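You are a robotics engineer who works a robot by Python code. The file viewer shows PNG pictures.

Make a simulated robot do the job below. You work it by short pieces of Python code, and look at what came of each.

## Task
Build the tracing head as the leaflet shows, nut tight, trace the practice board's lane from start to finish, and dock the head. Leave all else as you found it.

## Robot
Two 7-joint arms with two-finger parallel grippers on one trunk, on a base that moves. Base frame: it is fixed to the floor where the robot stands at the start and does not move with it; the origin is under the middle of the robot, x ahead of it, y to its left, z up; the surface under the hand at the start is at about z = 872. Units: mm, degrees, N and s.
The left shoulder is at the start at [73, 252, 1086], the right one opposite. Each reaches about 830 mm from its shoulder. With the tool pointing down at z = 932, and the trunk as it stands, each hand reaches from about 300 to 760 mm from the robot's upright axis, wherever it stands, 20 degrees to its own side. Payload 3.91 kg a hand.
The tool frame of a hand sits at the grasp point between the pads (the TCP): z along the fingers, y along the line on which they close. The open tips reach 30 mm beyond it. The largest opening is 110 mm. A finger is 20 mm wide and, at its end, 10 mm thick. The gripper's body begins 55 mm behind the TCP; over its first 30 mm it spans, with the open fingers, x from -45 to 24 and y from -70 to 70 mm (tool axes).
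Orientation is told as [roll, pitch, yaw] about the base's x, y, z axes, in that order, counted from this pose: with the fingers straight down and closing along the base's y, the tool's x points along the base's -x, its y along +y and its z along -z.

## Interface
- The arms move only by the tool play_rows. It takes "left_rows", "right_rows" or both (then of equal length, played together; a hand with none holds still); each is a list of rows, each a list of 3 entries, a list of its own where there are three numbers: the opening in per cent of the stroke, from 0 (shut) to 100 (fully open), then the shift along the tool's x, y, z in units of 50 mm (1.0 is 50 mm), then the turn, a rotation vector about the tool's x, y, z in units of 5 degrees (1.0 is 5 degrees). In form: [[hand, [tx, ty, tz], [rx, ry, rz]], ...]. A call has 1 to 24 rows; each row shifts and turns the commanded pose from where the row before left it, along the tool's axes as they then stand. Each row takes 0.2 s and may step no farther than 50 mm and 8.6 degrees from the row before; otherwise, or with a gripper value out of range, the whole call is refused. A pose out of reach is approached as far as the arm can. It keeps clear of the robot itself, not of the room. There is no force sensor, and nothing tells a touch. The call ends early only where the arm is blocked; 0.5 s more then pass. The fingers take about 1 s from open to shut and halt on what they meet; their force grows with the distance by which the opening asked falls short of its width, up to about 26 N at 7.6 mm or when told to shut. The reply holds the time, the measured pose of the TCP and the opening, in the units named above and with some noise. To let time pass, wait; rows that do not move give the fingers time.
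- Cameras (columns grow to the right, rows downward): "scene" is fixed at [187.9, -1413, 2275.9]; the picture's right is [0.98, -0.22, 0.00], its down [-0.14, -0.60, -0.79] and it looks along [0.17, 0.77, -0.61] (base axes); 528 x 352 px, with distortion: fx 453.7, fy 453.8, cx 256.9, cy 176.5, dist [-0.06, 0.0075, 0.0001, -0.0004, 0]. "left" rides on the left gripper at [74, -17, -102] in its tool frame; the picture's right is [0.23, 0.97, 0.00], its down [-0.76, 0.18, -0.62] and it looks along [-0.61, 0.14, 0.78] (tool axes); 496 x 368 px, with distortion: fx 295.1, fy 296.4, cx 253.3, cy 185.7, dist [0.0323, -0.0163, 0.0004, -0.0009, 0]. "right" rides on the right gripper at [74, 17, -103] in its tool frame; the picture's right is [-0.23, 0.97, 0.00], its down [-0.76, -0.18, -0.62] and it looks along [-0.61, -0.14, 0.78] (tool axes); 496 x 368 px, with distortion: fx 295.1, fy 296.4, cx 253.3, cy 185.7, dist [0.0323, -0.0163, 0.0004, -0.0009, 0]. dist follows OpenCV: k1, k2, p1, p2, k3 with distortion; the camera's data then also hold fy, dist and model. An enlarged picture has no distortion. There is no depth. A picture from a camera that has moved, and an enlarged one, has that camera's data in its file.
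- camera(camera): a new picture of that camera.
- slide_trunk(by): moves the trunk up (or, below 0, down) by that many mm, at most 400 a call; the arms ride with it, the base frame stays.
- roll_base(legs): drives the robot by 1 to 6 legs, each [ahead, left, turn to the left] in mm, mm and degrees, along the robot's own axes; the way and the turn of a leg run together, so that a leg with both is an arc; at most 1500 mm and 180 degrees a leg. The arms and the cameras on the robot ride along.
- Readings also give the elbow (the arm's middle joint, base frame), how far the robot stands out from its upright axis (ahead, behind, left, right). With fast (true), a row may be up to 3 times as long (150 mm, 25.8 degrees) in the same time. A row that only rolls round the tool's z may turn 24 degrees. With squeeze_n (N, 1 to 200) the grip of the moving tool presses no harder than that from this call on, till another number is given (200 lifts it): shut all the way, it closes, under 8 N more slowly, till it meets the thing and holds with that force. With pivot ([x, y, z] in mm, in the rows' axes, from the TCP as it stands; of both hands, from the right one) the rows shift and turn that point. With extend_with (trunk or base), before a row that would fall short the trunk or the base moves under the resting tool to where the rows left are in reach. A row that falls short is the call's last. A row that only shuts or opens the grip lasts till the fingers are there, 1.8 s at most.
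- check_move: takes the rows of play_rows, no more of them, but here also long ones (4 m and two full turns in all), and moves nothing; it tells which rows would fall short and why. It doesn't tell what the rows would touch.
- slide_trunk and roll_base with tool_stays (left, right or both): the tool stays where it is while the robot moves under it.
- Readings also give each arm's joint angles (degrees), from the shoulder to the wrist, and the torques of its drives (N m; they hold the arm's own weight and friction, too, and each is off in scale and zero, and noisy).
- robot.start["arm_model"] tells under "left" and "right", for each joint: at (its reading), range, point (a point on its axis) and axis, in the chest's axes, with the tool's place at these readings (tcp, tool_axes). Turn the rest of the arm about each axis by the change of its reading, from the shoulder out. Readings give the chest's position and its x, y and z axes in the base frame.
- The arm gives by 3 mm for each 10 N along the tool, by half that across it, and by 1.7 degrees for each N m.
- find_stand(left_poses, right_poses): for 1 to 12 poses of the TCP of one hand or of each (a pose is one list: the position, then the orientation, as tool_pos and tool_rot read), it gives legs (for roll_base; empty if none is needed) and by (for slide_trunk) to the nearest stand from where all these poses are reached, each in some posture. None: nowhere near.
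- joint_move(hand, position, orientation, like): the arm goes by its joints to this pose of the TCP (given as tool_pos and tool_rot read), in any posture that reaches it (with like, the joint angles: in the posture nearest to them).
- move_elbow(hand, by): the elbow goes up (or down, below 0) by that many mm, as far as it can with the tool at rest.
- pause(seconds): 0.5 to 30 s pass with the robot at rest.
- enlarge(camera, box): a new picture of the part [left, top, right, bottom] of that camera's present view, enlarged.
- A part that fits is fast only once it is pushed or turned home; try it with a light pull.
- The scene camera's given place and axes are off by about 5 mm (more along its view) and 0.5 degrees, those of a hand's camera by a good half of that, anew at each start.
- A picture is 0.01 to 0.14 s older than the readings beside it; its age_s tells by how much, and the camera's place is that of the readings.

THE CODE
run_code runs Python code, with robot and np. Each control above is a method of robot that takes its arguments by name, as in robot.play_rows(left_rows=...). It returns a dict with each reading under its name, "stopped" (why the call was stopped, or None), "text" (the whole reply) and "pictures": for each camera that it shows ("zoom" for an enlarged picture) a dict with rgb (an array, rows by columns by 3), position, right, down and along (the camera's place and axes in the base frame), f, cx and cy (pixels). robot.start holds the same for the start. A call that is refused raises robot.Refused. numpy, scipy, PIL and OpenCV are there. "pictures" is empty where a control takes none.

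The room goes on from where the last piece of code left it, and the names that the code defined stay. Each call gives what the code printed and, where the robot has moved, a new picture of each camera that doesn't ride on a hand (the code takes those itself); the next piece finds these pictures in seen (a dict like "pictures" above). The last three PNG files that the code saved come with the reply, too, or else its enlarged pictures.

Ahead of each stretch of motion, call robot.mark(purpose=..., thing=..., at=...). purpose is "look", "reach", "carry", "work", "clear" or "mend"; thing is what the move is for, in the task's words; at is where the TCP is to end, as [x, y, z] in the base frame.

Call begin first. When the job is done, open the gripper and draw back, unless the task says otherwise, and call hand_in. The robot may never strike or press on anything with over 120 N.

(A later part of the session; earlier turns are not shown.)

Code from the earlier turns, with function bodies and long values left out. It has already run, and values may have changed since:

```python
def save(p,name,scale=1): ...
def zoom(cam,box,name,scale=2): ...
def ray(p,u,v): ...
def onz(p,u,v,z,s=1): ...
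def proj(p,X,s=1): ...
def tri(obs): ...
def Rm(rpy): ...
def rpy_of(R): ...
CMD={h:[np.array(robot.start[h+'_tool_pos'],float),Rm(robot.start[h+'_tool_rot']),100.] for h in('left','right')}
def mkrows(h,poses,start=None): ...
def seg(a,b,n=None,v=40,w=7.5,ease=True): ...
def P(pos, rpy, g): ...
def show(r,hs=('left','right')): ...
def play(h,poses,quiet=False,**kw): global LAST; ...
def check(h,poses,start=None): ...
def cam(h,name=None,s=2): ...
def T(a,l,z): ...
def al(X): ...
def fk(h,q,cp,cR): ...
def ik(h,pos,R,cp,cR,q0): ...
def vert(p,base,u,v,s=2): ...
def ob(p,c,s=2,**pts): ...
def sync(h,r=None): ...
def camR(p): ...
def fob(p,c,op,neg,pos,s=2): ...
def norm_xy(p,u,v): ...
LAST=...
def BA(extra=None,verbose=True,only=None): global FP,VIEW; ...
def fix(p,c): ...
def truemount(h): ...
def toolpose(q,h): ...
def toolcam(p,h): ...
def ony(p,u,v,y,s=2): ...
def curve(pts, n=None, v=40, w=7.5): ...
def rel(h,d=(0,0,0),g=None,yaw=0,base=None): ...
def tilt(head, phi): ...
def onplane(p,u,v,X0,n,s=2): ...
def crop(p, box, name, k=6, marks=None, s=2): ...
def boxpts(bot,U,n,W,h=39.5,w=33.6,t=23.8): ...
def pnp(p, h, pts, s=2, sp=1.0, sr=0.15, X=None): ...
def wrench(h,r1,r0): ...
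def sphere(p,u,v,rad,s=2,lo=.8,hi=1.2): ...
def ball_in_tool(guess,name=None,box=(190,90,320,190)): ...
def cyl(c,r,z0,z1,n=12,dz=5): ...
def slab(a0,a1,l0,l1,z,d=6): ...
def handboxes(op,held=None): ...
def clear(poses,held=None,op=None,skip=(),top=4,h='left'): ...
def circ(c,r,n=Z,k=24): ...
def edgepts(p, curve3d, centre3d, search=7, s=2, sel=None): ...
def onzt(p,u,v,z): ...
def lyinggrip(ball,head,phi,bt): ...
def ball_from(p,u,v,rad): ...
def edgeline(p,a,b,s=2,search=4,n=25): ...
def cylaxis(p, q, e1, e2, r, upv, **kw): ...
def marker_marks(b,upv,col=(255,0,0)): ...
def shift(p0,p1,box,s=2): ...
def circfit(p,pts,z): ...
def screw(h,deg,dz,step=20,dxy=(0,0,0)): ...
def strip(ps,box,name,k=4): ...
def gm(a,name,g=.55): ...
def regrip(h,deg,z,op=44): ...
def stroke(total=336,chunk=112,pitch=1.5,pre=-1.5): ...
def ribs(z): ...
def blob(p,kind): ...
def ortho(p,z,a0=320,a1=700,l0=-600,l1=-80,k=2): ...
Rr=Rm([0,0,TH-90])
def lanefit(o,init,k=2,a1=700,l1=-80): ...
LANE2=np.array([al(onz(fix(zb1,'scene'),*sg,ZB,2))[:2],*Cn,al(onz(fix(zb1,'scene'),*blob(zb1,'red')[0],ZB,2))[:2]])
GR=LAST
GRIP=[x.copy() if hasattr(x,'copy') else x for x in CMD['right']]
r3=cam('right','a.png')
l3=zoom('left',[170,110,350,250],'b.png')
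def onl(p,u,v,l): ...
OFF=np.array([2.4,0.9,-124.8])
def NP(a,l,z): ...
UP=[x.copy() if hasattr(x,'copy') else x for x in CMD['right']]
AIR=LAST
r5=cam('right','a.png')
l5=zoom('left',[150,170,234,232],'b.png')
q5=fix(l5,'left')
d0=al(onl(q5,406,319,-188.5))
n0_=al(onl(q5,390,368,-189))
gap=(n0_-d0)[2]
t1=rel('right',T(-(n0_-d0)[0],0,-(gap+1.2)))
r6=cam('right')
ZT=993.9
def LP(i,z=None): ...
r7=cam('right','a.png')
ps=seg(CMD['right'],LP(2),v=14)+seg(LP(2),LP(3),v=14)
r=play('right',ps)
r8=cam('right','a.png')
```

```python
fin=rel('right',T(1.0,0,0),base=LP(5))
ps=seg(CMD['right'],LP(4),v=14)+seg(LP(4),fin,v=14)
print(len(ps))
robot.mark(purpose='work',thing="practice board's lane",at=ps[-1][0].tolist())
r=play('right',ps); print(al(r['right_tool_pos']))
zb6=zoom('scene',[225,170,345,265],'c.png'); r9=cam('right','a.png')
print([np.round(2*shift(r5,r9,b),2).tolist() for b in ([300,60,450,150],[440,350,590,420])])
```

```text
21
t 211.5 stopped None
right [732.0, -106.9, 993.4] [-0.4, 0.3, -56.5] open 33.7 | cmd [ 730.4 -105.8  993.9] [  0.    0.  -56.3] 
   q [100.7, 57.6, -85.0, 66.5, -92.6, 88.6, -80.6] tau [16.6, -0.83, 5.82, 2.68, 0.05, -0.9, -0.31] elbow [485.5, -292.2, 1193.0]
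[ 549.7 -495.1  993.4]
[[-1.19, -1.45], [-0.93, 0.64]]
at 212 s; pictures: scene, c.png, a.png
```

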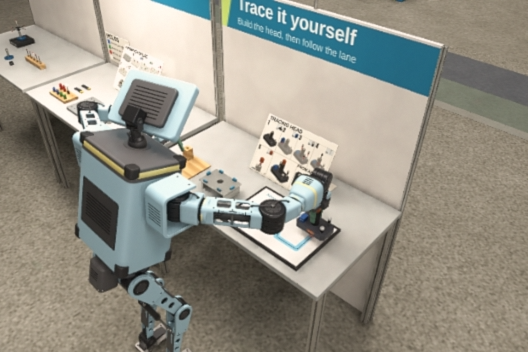

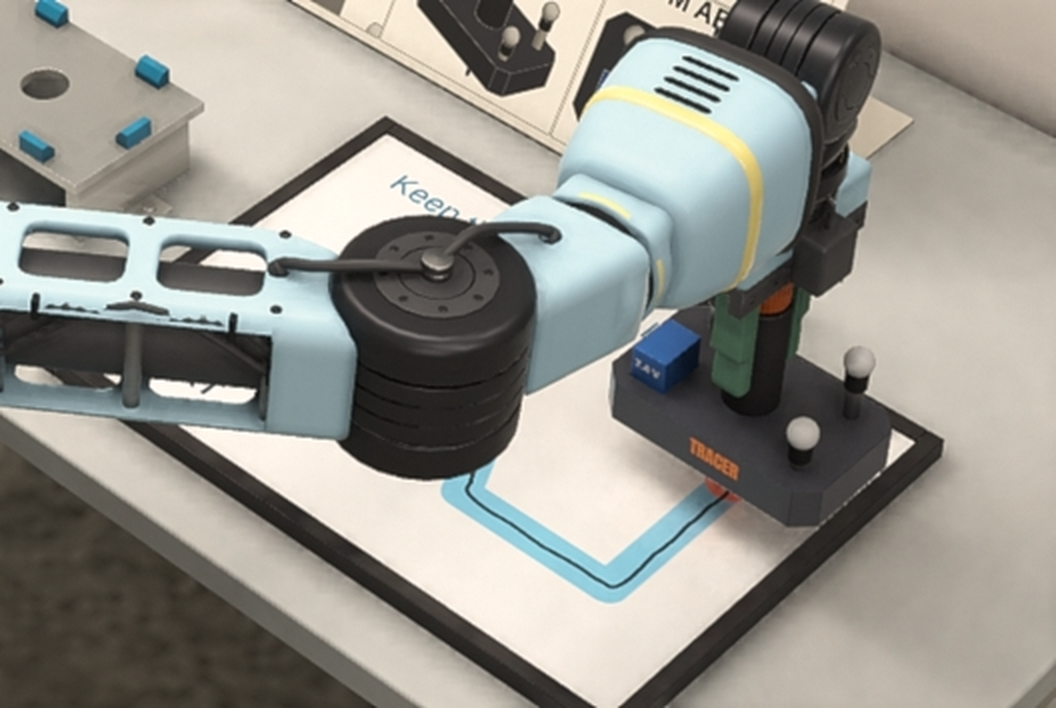

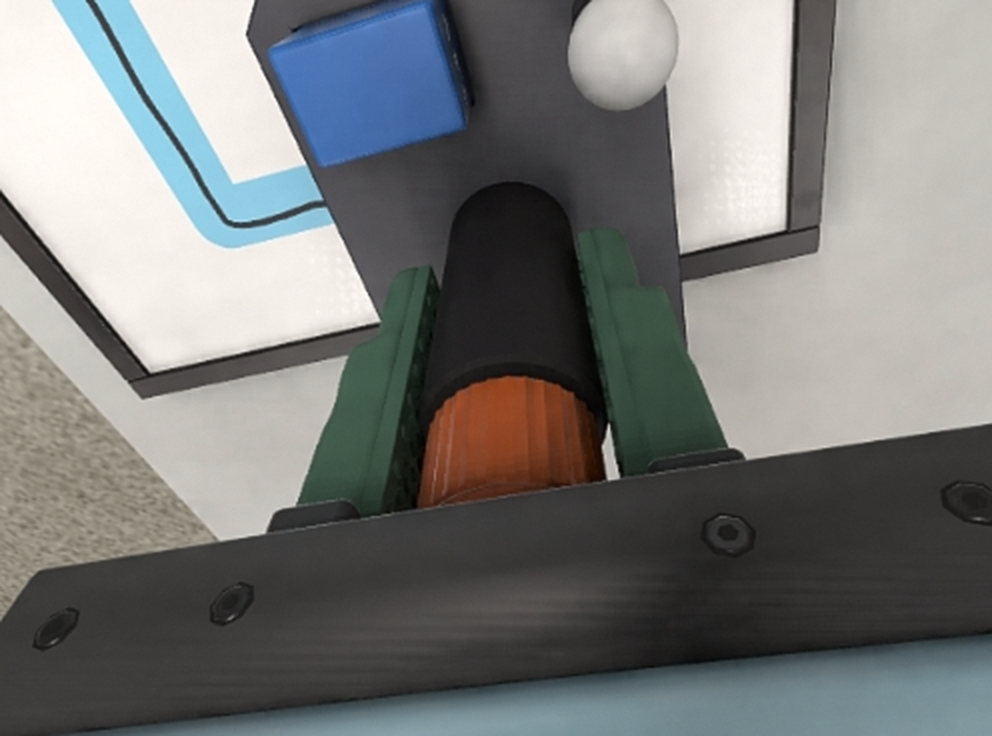

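```python
b=CMD['right']
hovd=[UP[0]+[0,0,-16],UP[1],0.]
lift=[rel('right',(0,0,3)),rel('right',(0,0,10))]
ps=lift+curve([lift[-1],rel('right',(0,0,75)),NP(510,-300,965),NP(481,10,975),hovd],v=42)+[hovd]
print(np.array([al(p[0])+OFF for p in ps]))
check('right',ps)
```

```text
[[ 551.4 -492.4  872.1]
 [ 551.4 -492.4  879.1]
 [ 550.1 -486.3  896.8]
 [ 546.6 -468.1  912.3]
 [ 541.9 -442.5  924. ]
 [ 536.6 -411.9  933.3]
 [ 531.  -377.7  940.7]
 [ 525.3 -340.8  946.7]
 [ 519.5 -301.9  951.4]
 [ 513.9 -261.9  955. ]
 [ 508.4 -221.5  957.7]
 [ 503.2 -181.3  959.3]
 [ 498.4 -142.1  959.9]
 [ 494.  -104.5  959.6]
 [ 490.1  -69.3  958.2]
 [ 486.8  -37.1  955.6]
 [ 484.    -8.9  951.7]
 [ 482.    14.5  945.7]
 [ 481.    30.   935.2]
 [ 481.    30.   935.2]]
every row is in reach
at 212 s; pictures: scene
```

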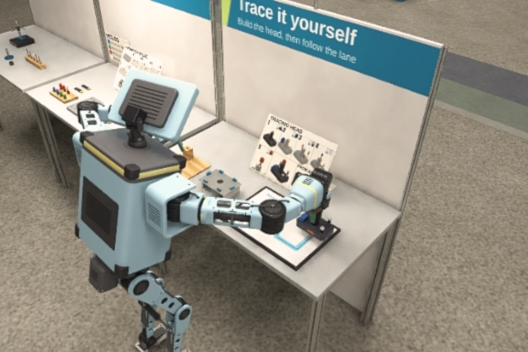

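```python
robot.mark(purpose='carry',thing='tracing head',at=hovd[0].tolist())
r=play('right',ps); print(al(r['right_tool_pos'])); AIR2=LAST
zb7=zoom('scene',[225,180,345,275],'c.png'); r10=cam('right','a.png'); l8=zoom('left',[170,110,350,250],'b.png')
print([np.round(2*shift(r3,r10,b),2).tolist() for b in ([300,60,450,150],[440,350,590,420])])
```

```text
t 215.9 stopped None
right [385.8, 287.2, 1057.2] [0.1, 0.1, -56.6] open 33.7 | cmd [ 382.   289.8 1060. ] [  0.    0.  -56.3] 
   q [107.9, 7.5, -85.5, 82.4, -89.9, 94.4, -14.5] tau [20.84, -1.75, 8.41, 2.44, 0.3, -0.27, -0.42] elbow [458.5, -12.7, 1219.3]
[ 480.3   24.9 1057.2]
[[-0.34, -1.67], [0.68, -1.35]]
at 216 s; pictures: scene, c.png, a.png, b.png
```

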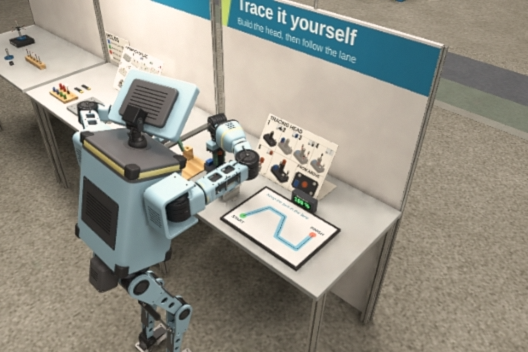

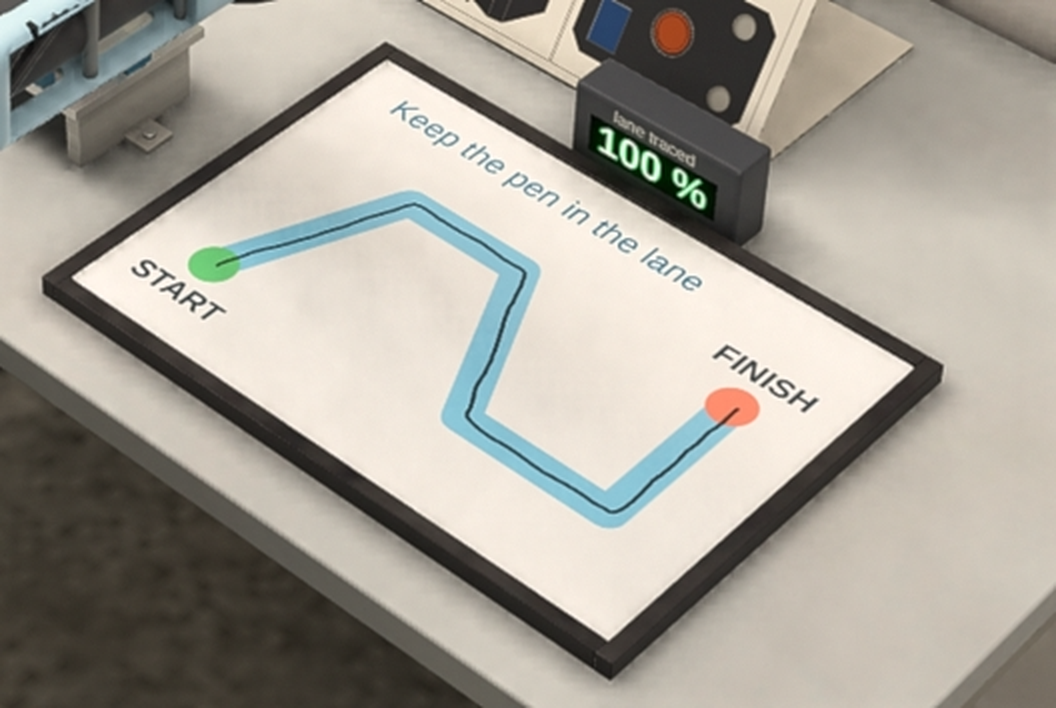

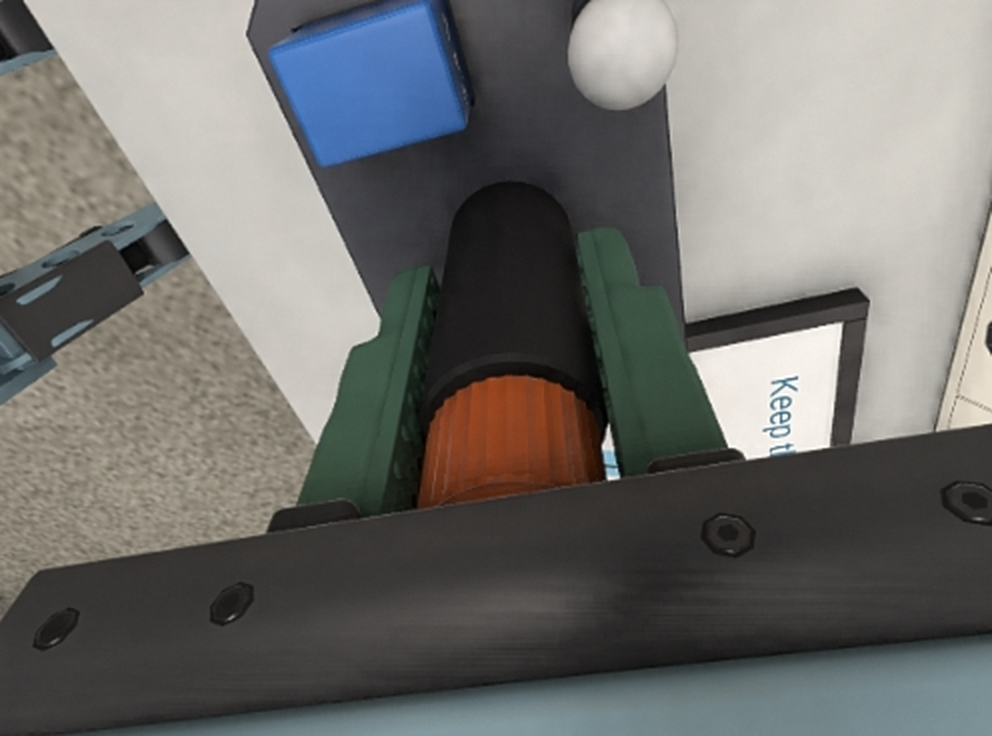

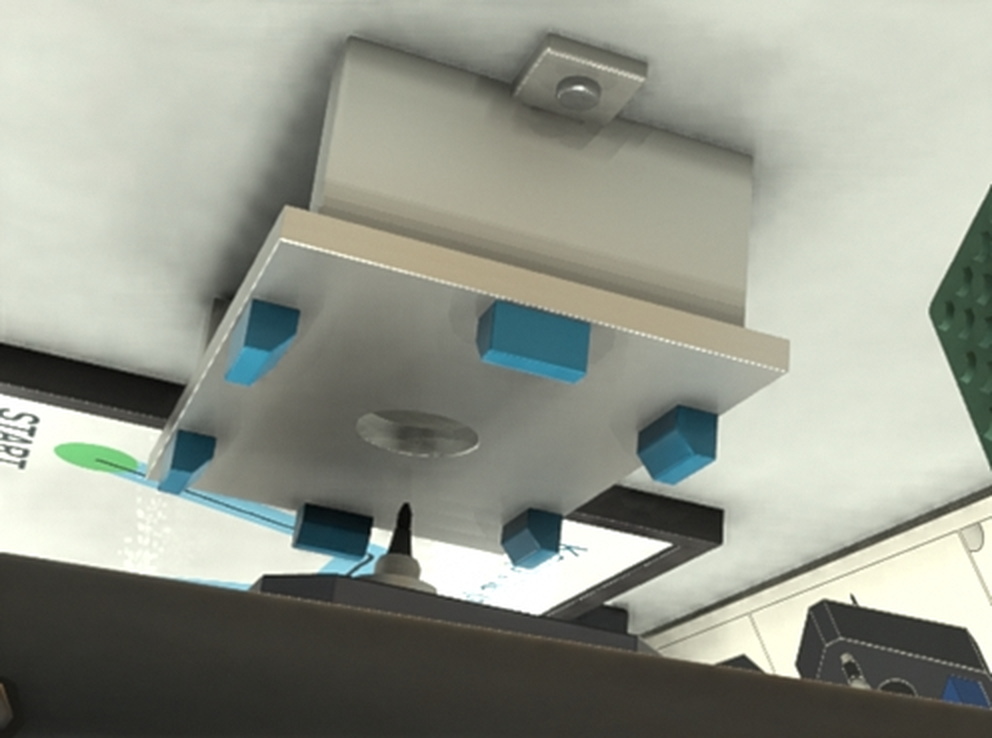

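```python
t2=[GRIP[0]+[0,0,18],GRIP[1],0.]
ps=seg(CMD['right'],t2,n=5)
robot.mark(purpose='carry',thing='tracing head',at=GRIP[0].tolist())
r=play('right',ps); print(al(r['right_tool_pos']),al(GR['right_tool_pos'])); AIR3=LAST
r11=cam('right','a.png'); l9=zoom('left',[170,110,350,250],'b.png')
# where the head stands against its docked place, from dock features in the right camera
for nm,(u,v,z) in {'lugA':(238,64,926),'lugB':(710,334,926),'board':(917,358,875)}.items():
    X=onz(r3,u,v,z,2); print(nm,proj(r11,X,2))
```

```text
t 217.1 stopped None
right [381.2, 289.8, 1015.8] [0.0, 0.1, -56.6] open 33.7 | cmd [ 382.   289.8 1016. ] [  0.    0.  -56.3] 
   q [104.3, 7.3, -88.0, 82.3, -93.0, 91.0, -14.5] tau [21.32, -1.94, 8.48, 2.87, 0.23, -0.28, -0.32] elbow [455.5, -13.4, 1198.5]
[ 477.9   29.6 1015.8] [479.2  30.  996.7]
lugA [[265.  49.]]
lugB [[697.8 303.6]]
board [[896.7 333.2]]
at 217 s; pictures: scene, a.png, b.png
```

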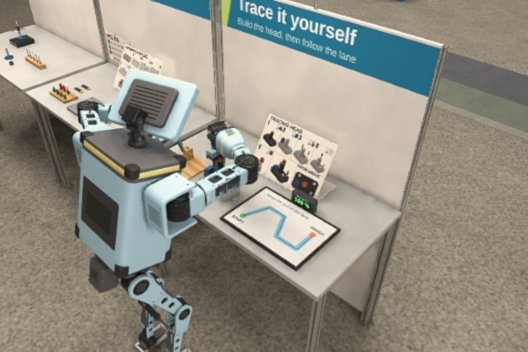

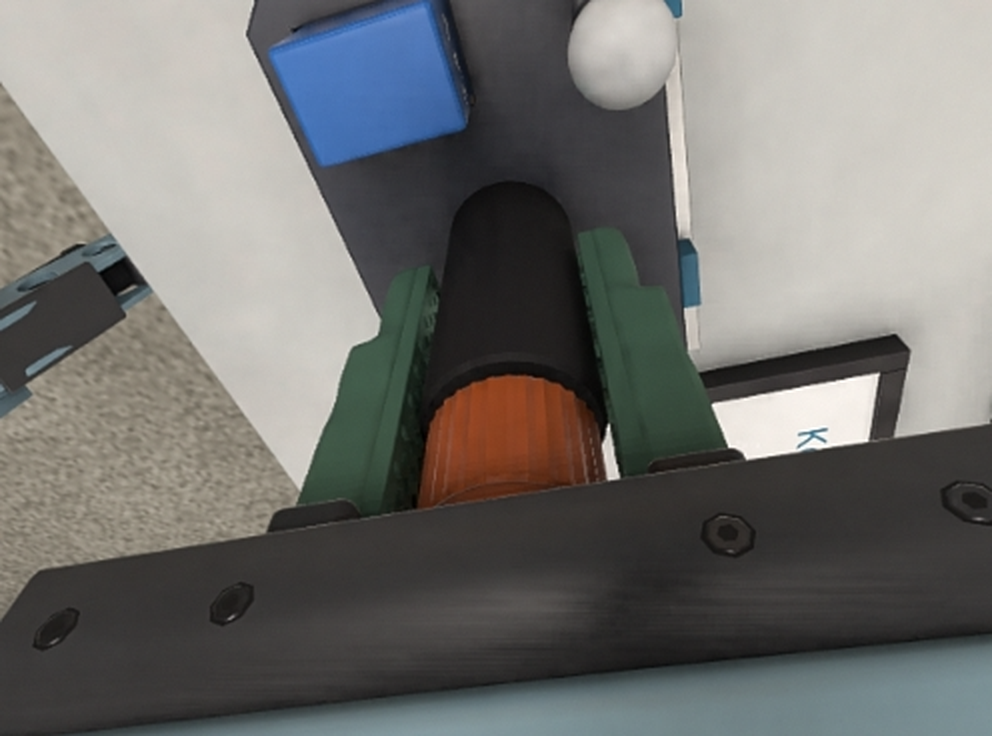

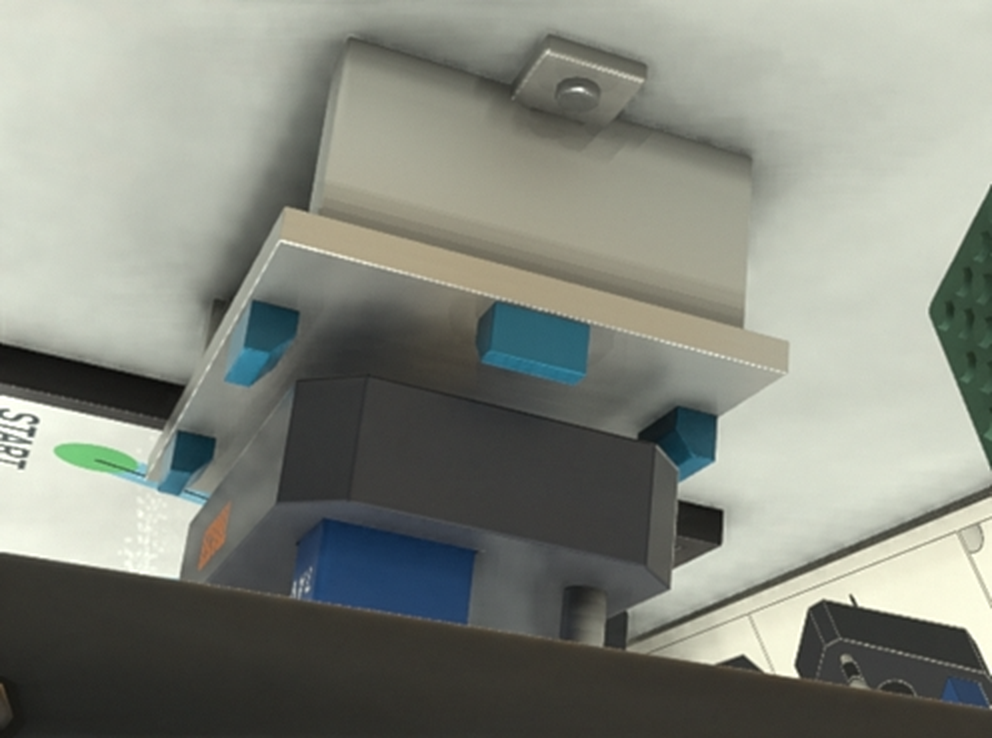

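```python
q9=fix(l9,'left'); q3=fix(l3,'left')
da=[al(onl(q9,*b_,l_))-al(onl(q3,*a_,l_)) for a_,b_,l_ in (((385,295),(368,375),105),((665,369),(656,444),105),((188,553),(188,520),-30))][:2]
print(da)
da=np.mean(da,0)[0]
t3=[GRIP[0]+T(-da,0,-0.8),GRIP[1],0.]
ps=[[GRIP[0]+T(-da,0,z),GRIP[1],0.] for z in (15,11,7,4,1.5,0,-0.8)]
robot.mark(purpose='carry',thing='tracing head',at=t3[0].tolist())
r=play('right',ps); print(al(r['right_tool_pos']),wrench('right',LAST,GR))
r12=cam('right','a.png'); l10=zoom('left',[170,110,350,250],'b.png')
print([np.round(2*shift(l3,l10,b),2).tolist() for b in ([290,420,500,570],[500,20,660,130],[560,480,640,590],[175,500,260,570])])
```

```text
[array([-0.9,  0. , 18.4]), array([-0.6,  0. , 17.8])]
t 218.6 stopped None
right [383.9, 289.8, 997.2] [0.1, 0.0, -56.4] open 33.7 | cmd [382.6 290.2 997.2] [  0.    0.  -56.3] 
   q [102.8, 7.2, -89.1, 81.7, -94.3, 89.6, -15.0] tau [20.06, -2.45, 7.94, 1.83, 0.17, -0.23, -0.36] elbow [454.3, -10.7, 1191.3]
[480.2  28.1 997.2] [ 0.2 -1.   2.8]
[[-0.46, 1.66], [-0.24, 0.13], [-0.44, 0.69], [1.67, 0.81]]
at 219 s; pictures: scene, a.png, b.png
```

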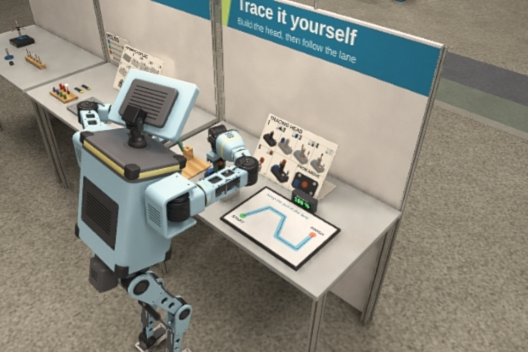

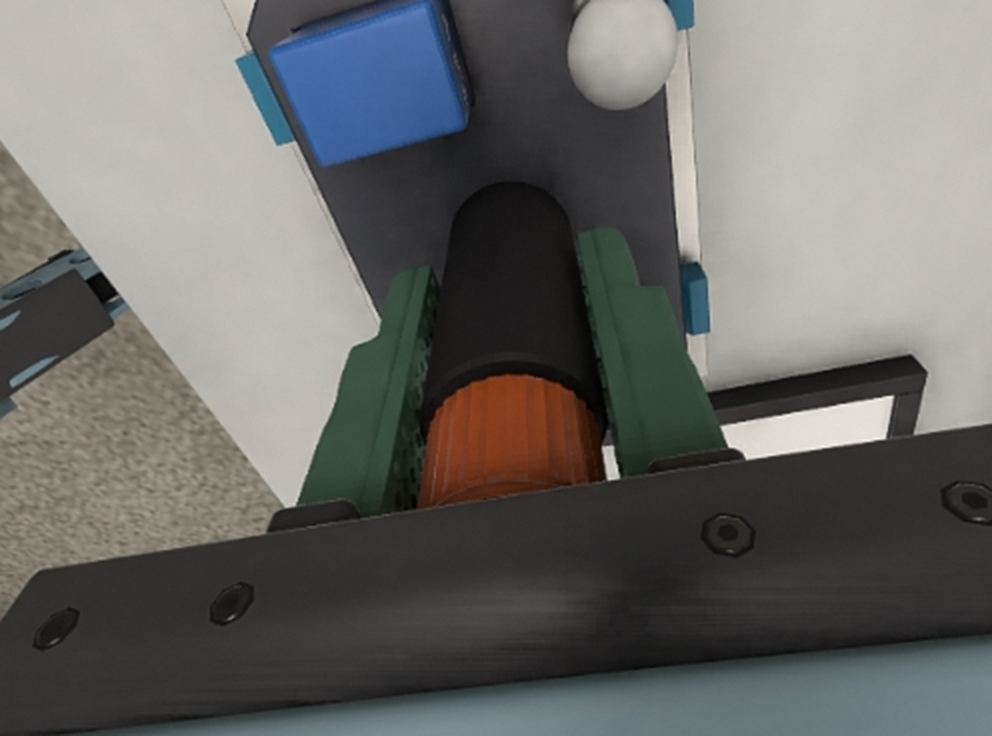

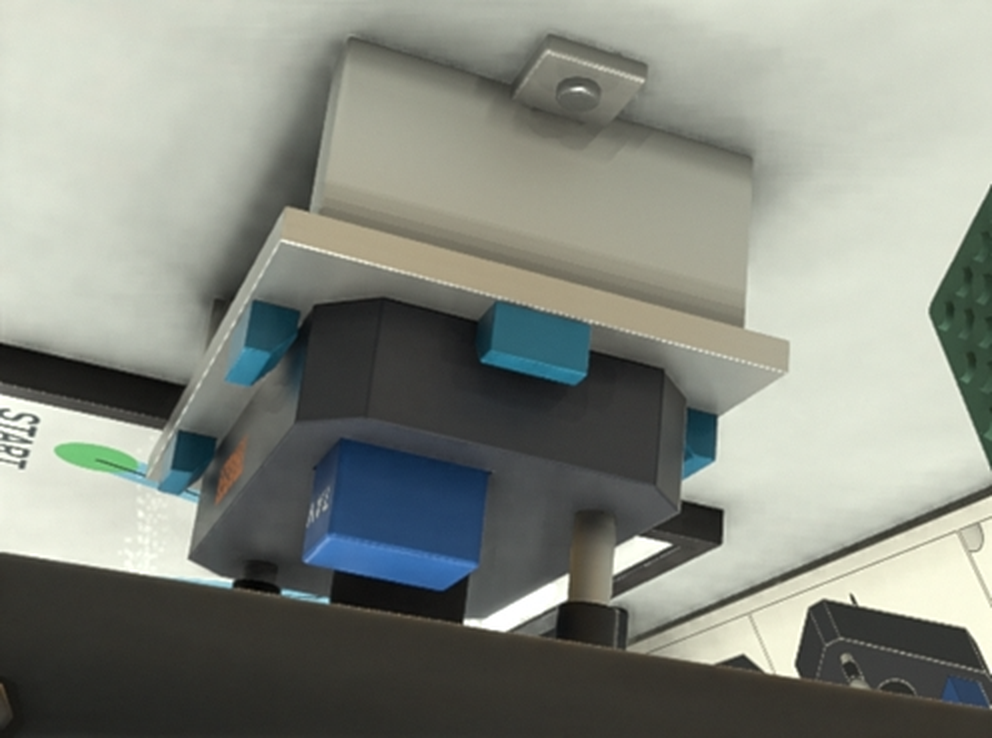

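```python
d1=rel('right',(0,0,-1.4))
robot.mark(purpose='carry',thing='tracing head',at=d1[0].tolist())
r=play('right',[d1,d1],quiet=True); print(wrench('right',LAST,GR))
o=[d1[0].copy(),d1[1],52/1.1]
u1=rel('right',(0,0,62),base=o)
rest=P(T(400,-230,1130),Rr,100)
ps=[o]+[rel('right',(0,0,z),base=o) for z in (8,30,62)]+curve([u1,rel('right',(0,0,75),g=60,base=u1),P(T(450,-80,1135),Rr,90),rest],v=42)
dense=[x for a_,b_ in zip(ps[:-1],ps[1:]) for x in seg(a_,b_,n=3,ease=False)]
clear(dense,skip=('pen',),h='right',top=4); print(np.array([al(p[0]) for p in ps]))
check('right',ps)
```

```text
[ 1.5 -1.8  0.5]
[(('barrel', 'f+'), (7.3, 0)), (('barrel', 'F+'), (7.3, 0)), (('nut', 'f+'), (8.3, 6)), (('nut', 'F+'), (8.3, 0))] of 39
[[ 479.3   29.1  995.8]
 [ 479.3   29.1 1003.8]
 [ 479.3   29.1 1025.8]
 [ 479.3   29.1 1057.8]
 [ 478.6   26.3 1077.1]
 [ 474.6   12.1 1099.3]
 [ 467.   -14.7 1115.5]
 [ 457.2  -48.2 1124.7]
 [ 446.4  -84.3 1129.3]
 [ 435.3 -120.5 1131.2]
 [ 424.4 -154.9 1131.6]
 [ 414.5 -185.8 1131.2]
 [ 406.2 -211.4 1130.6]
 [ 400.  -230.  1130. ]]
every row is in reach
at 219 s; pictures: scene
```

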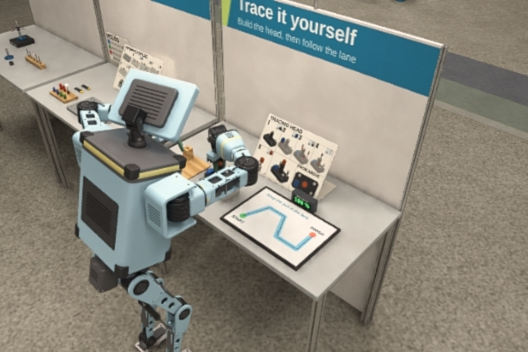

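```python
robot.mark(purpose='clear',thing='tracing head',at=rest[0].tolist())
r=play('right',ps)
zf=zoom('scene',[180,140,268,199],'a.png'); l11=zoom('left',[170,110,350,250],'b.png'); zg=zoom('scene',[160,110,360,280],'c.png')
print([np.round(2*shift(l3,l11,b),2).tolist() for b in ([290,420,500,570],[500,20,660,130],[560,480,640,590],[175,500,260,570])])
```

```text
t 223.3 stopped None
right [459.5, 28.6, 1127.9] [0.0, 0.2, -56.2] open 100.1 | cmd [ 460.4   30.6 1130. ] [  0.    0.  -56.3] 
   q [115.1, 53.4, -81.0, 119.5, -77.8, 100.9, -21.9] tau [13.09, -2.65, 5.92, 1.07, 0.15, -0.22, -0.4] elbow [492.4, -272.6, 1251.7]
[[-1.11, 3.06], [-0.11, 0.85], [-0.58, 1.12], [1.79, 1.82]]
at 223 s; pictures: scene, a.png, b.png, c.png
```

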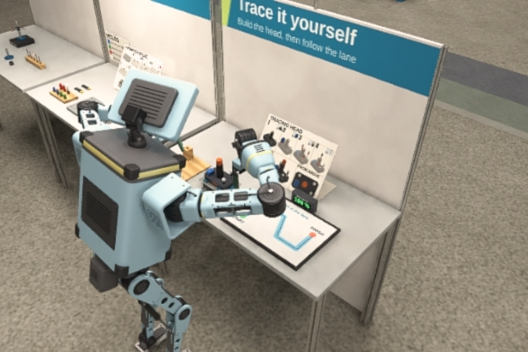

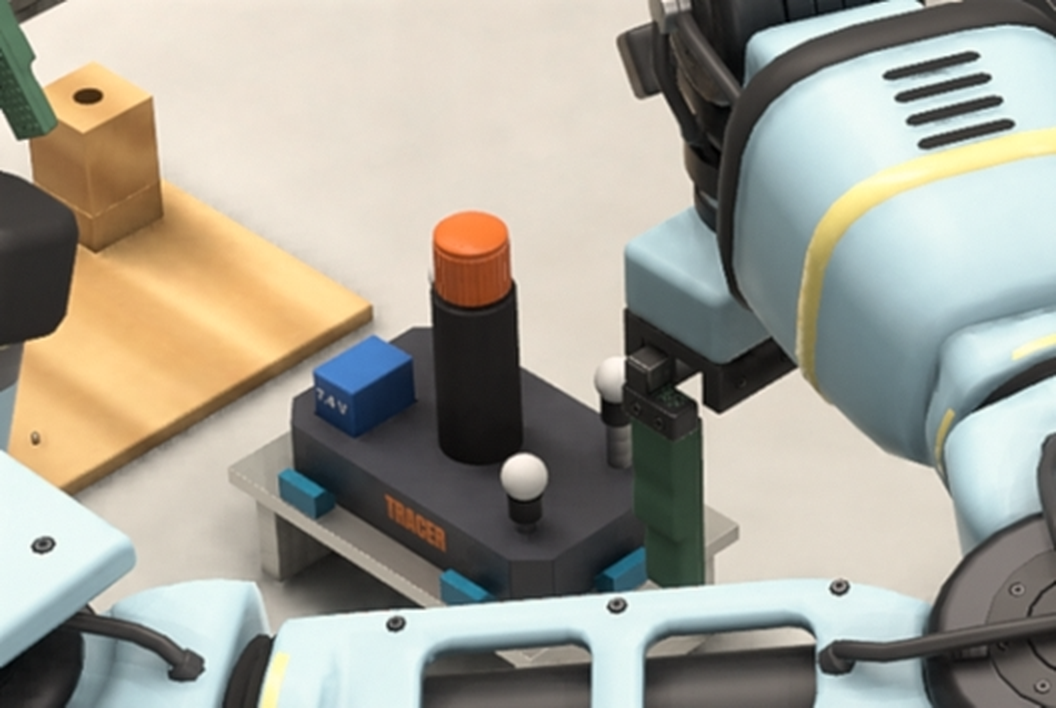

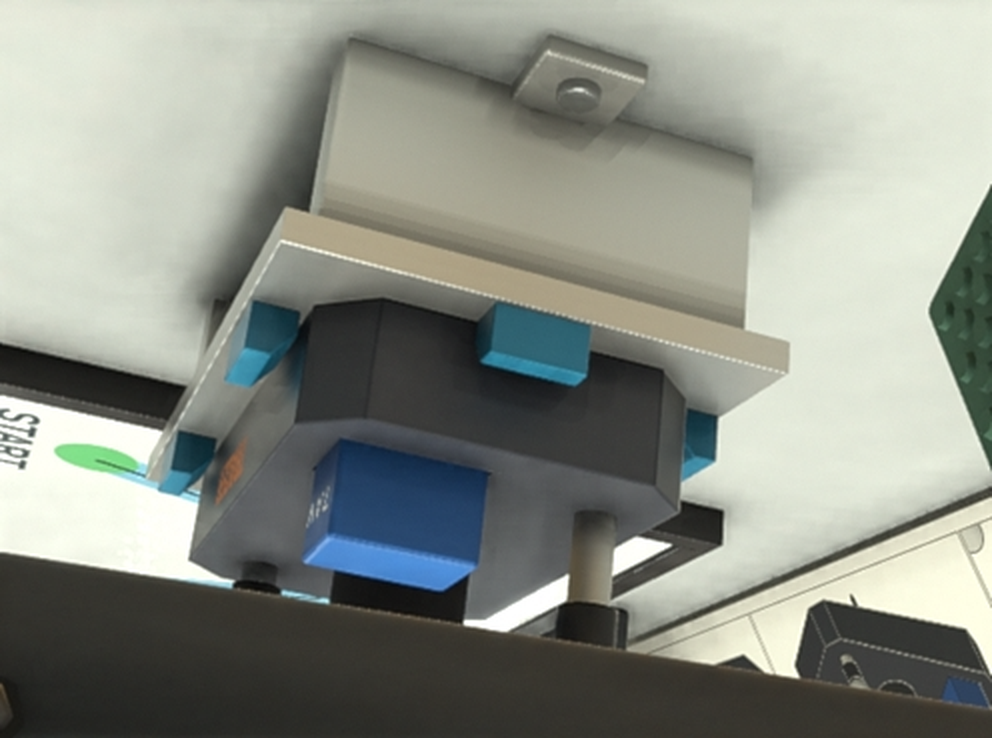

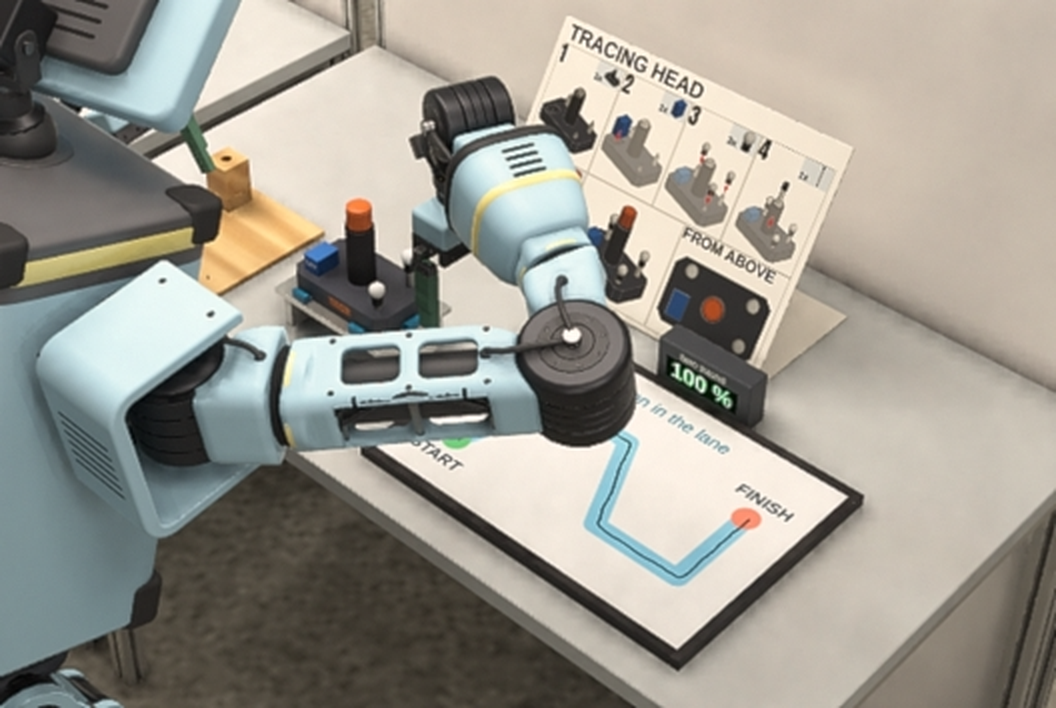

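Request:
hand_in()

```text
Handed in.
```

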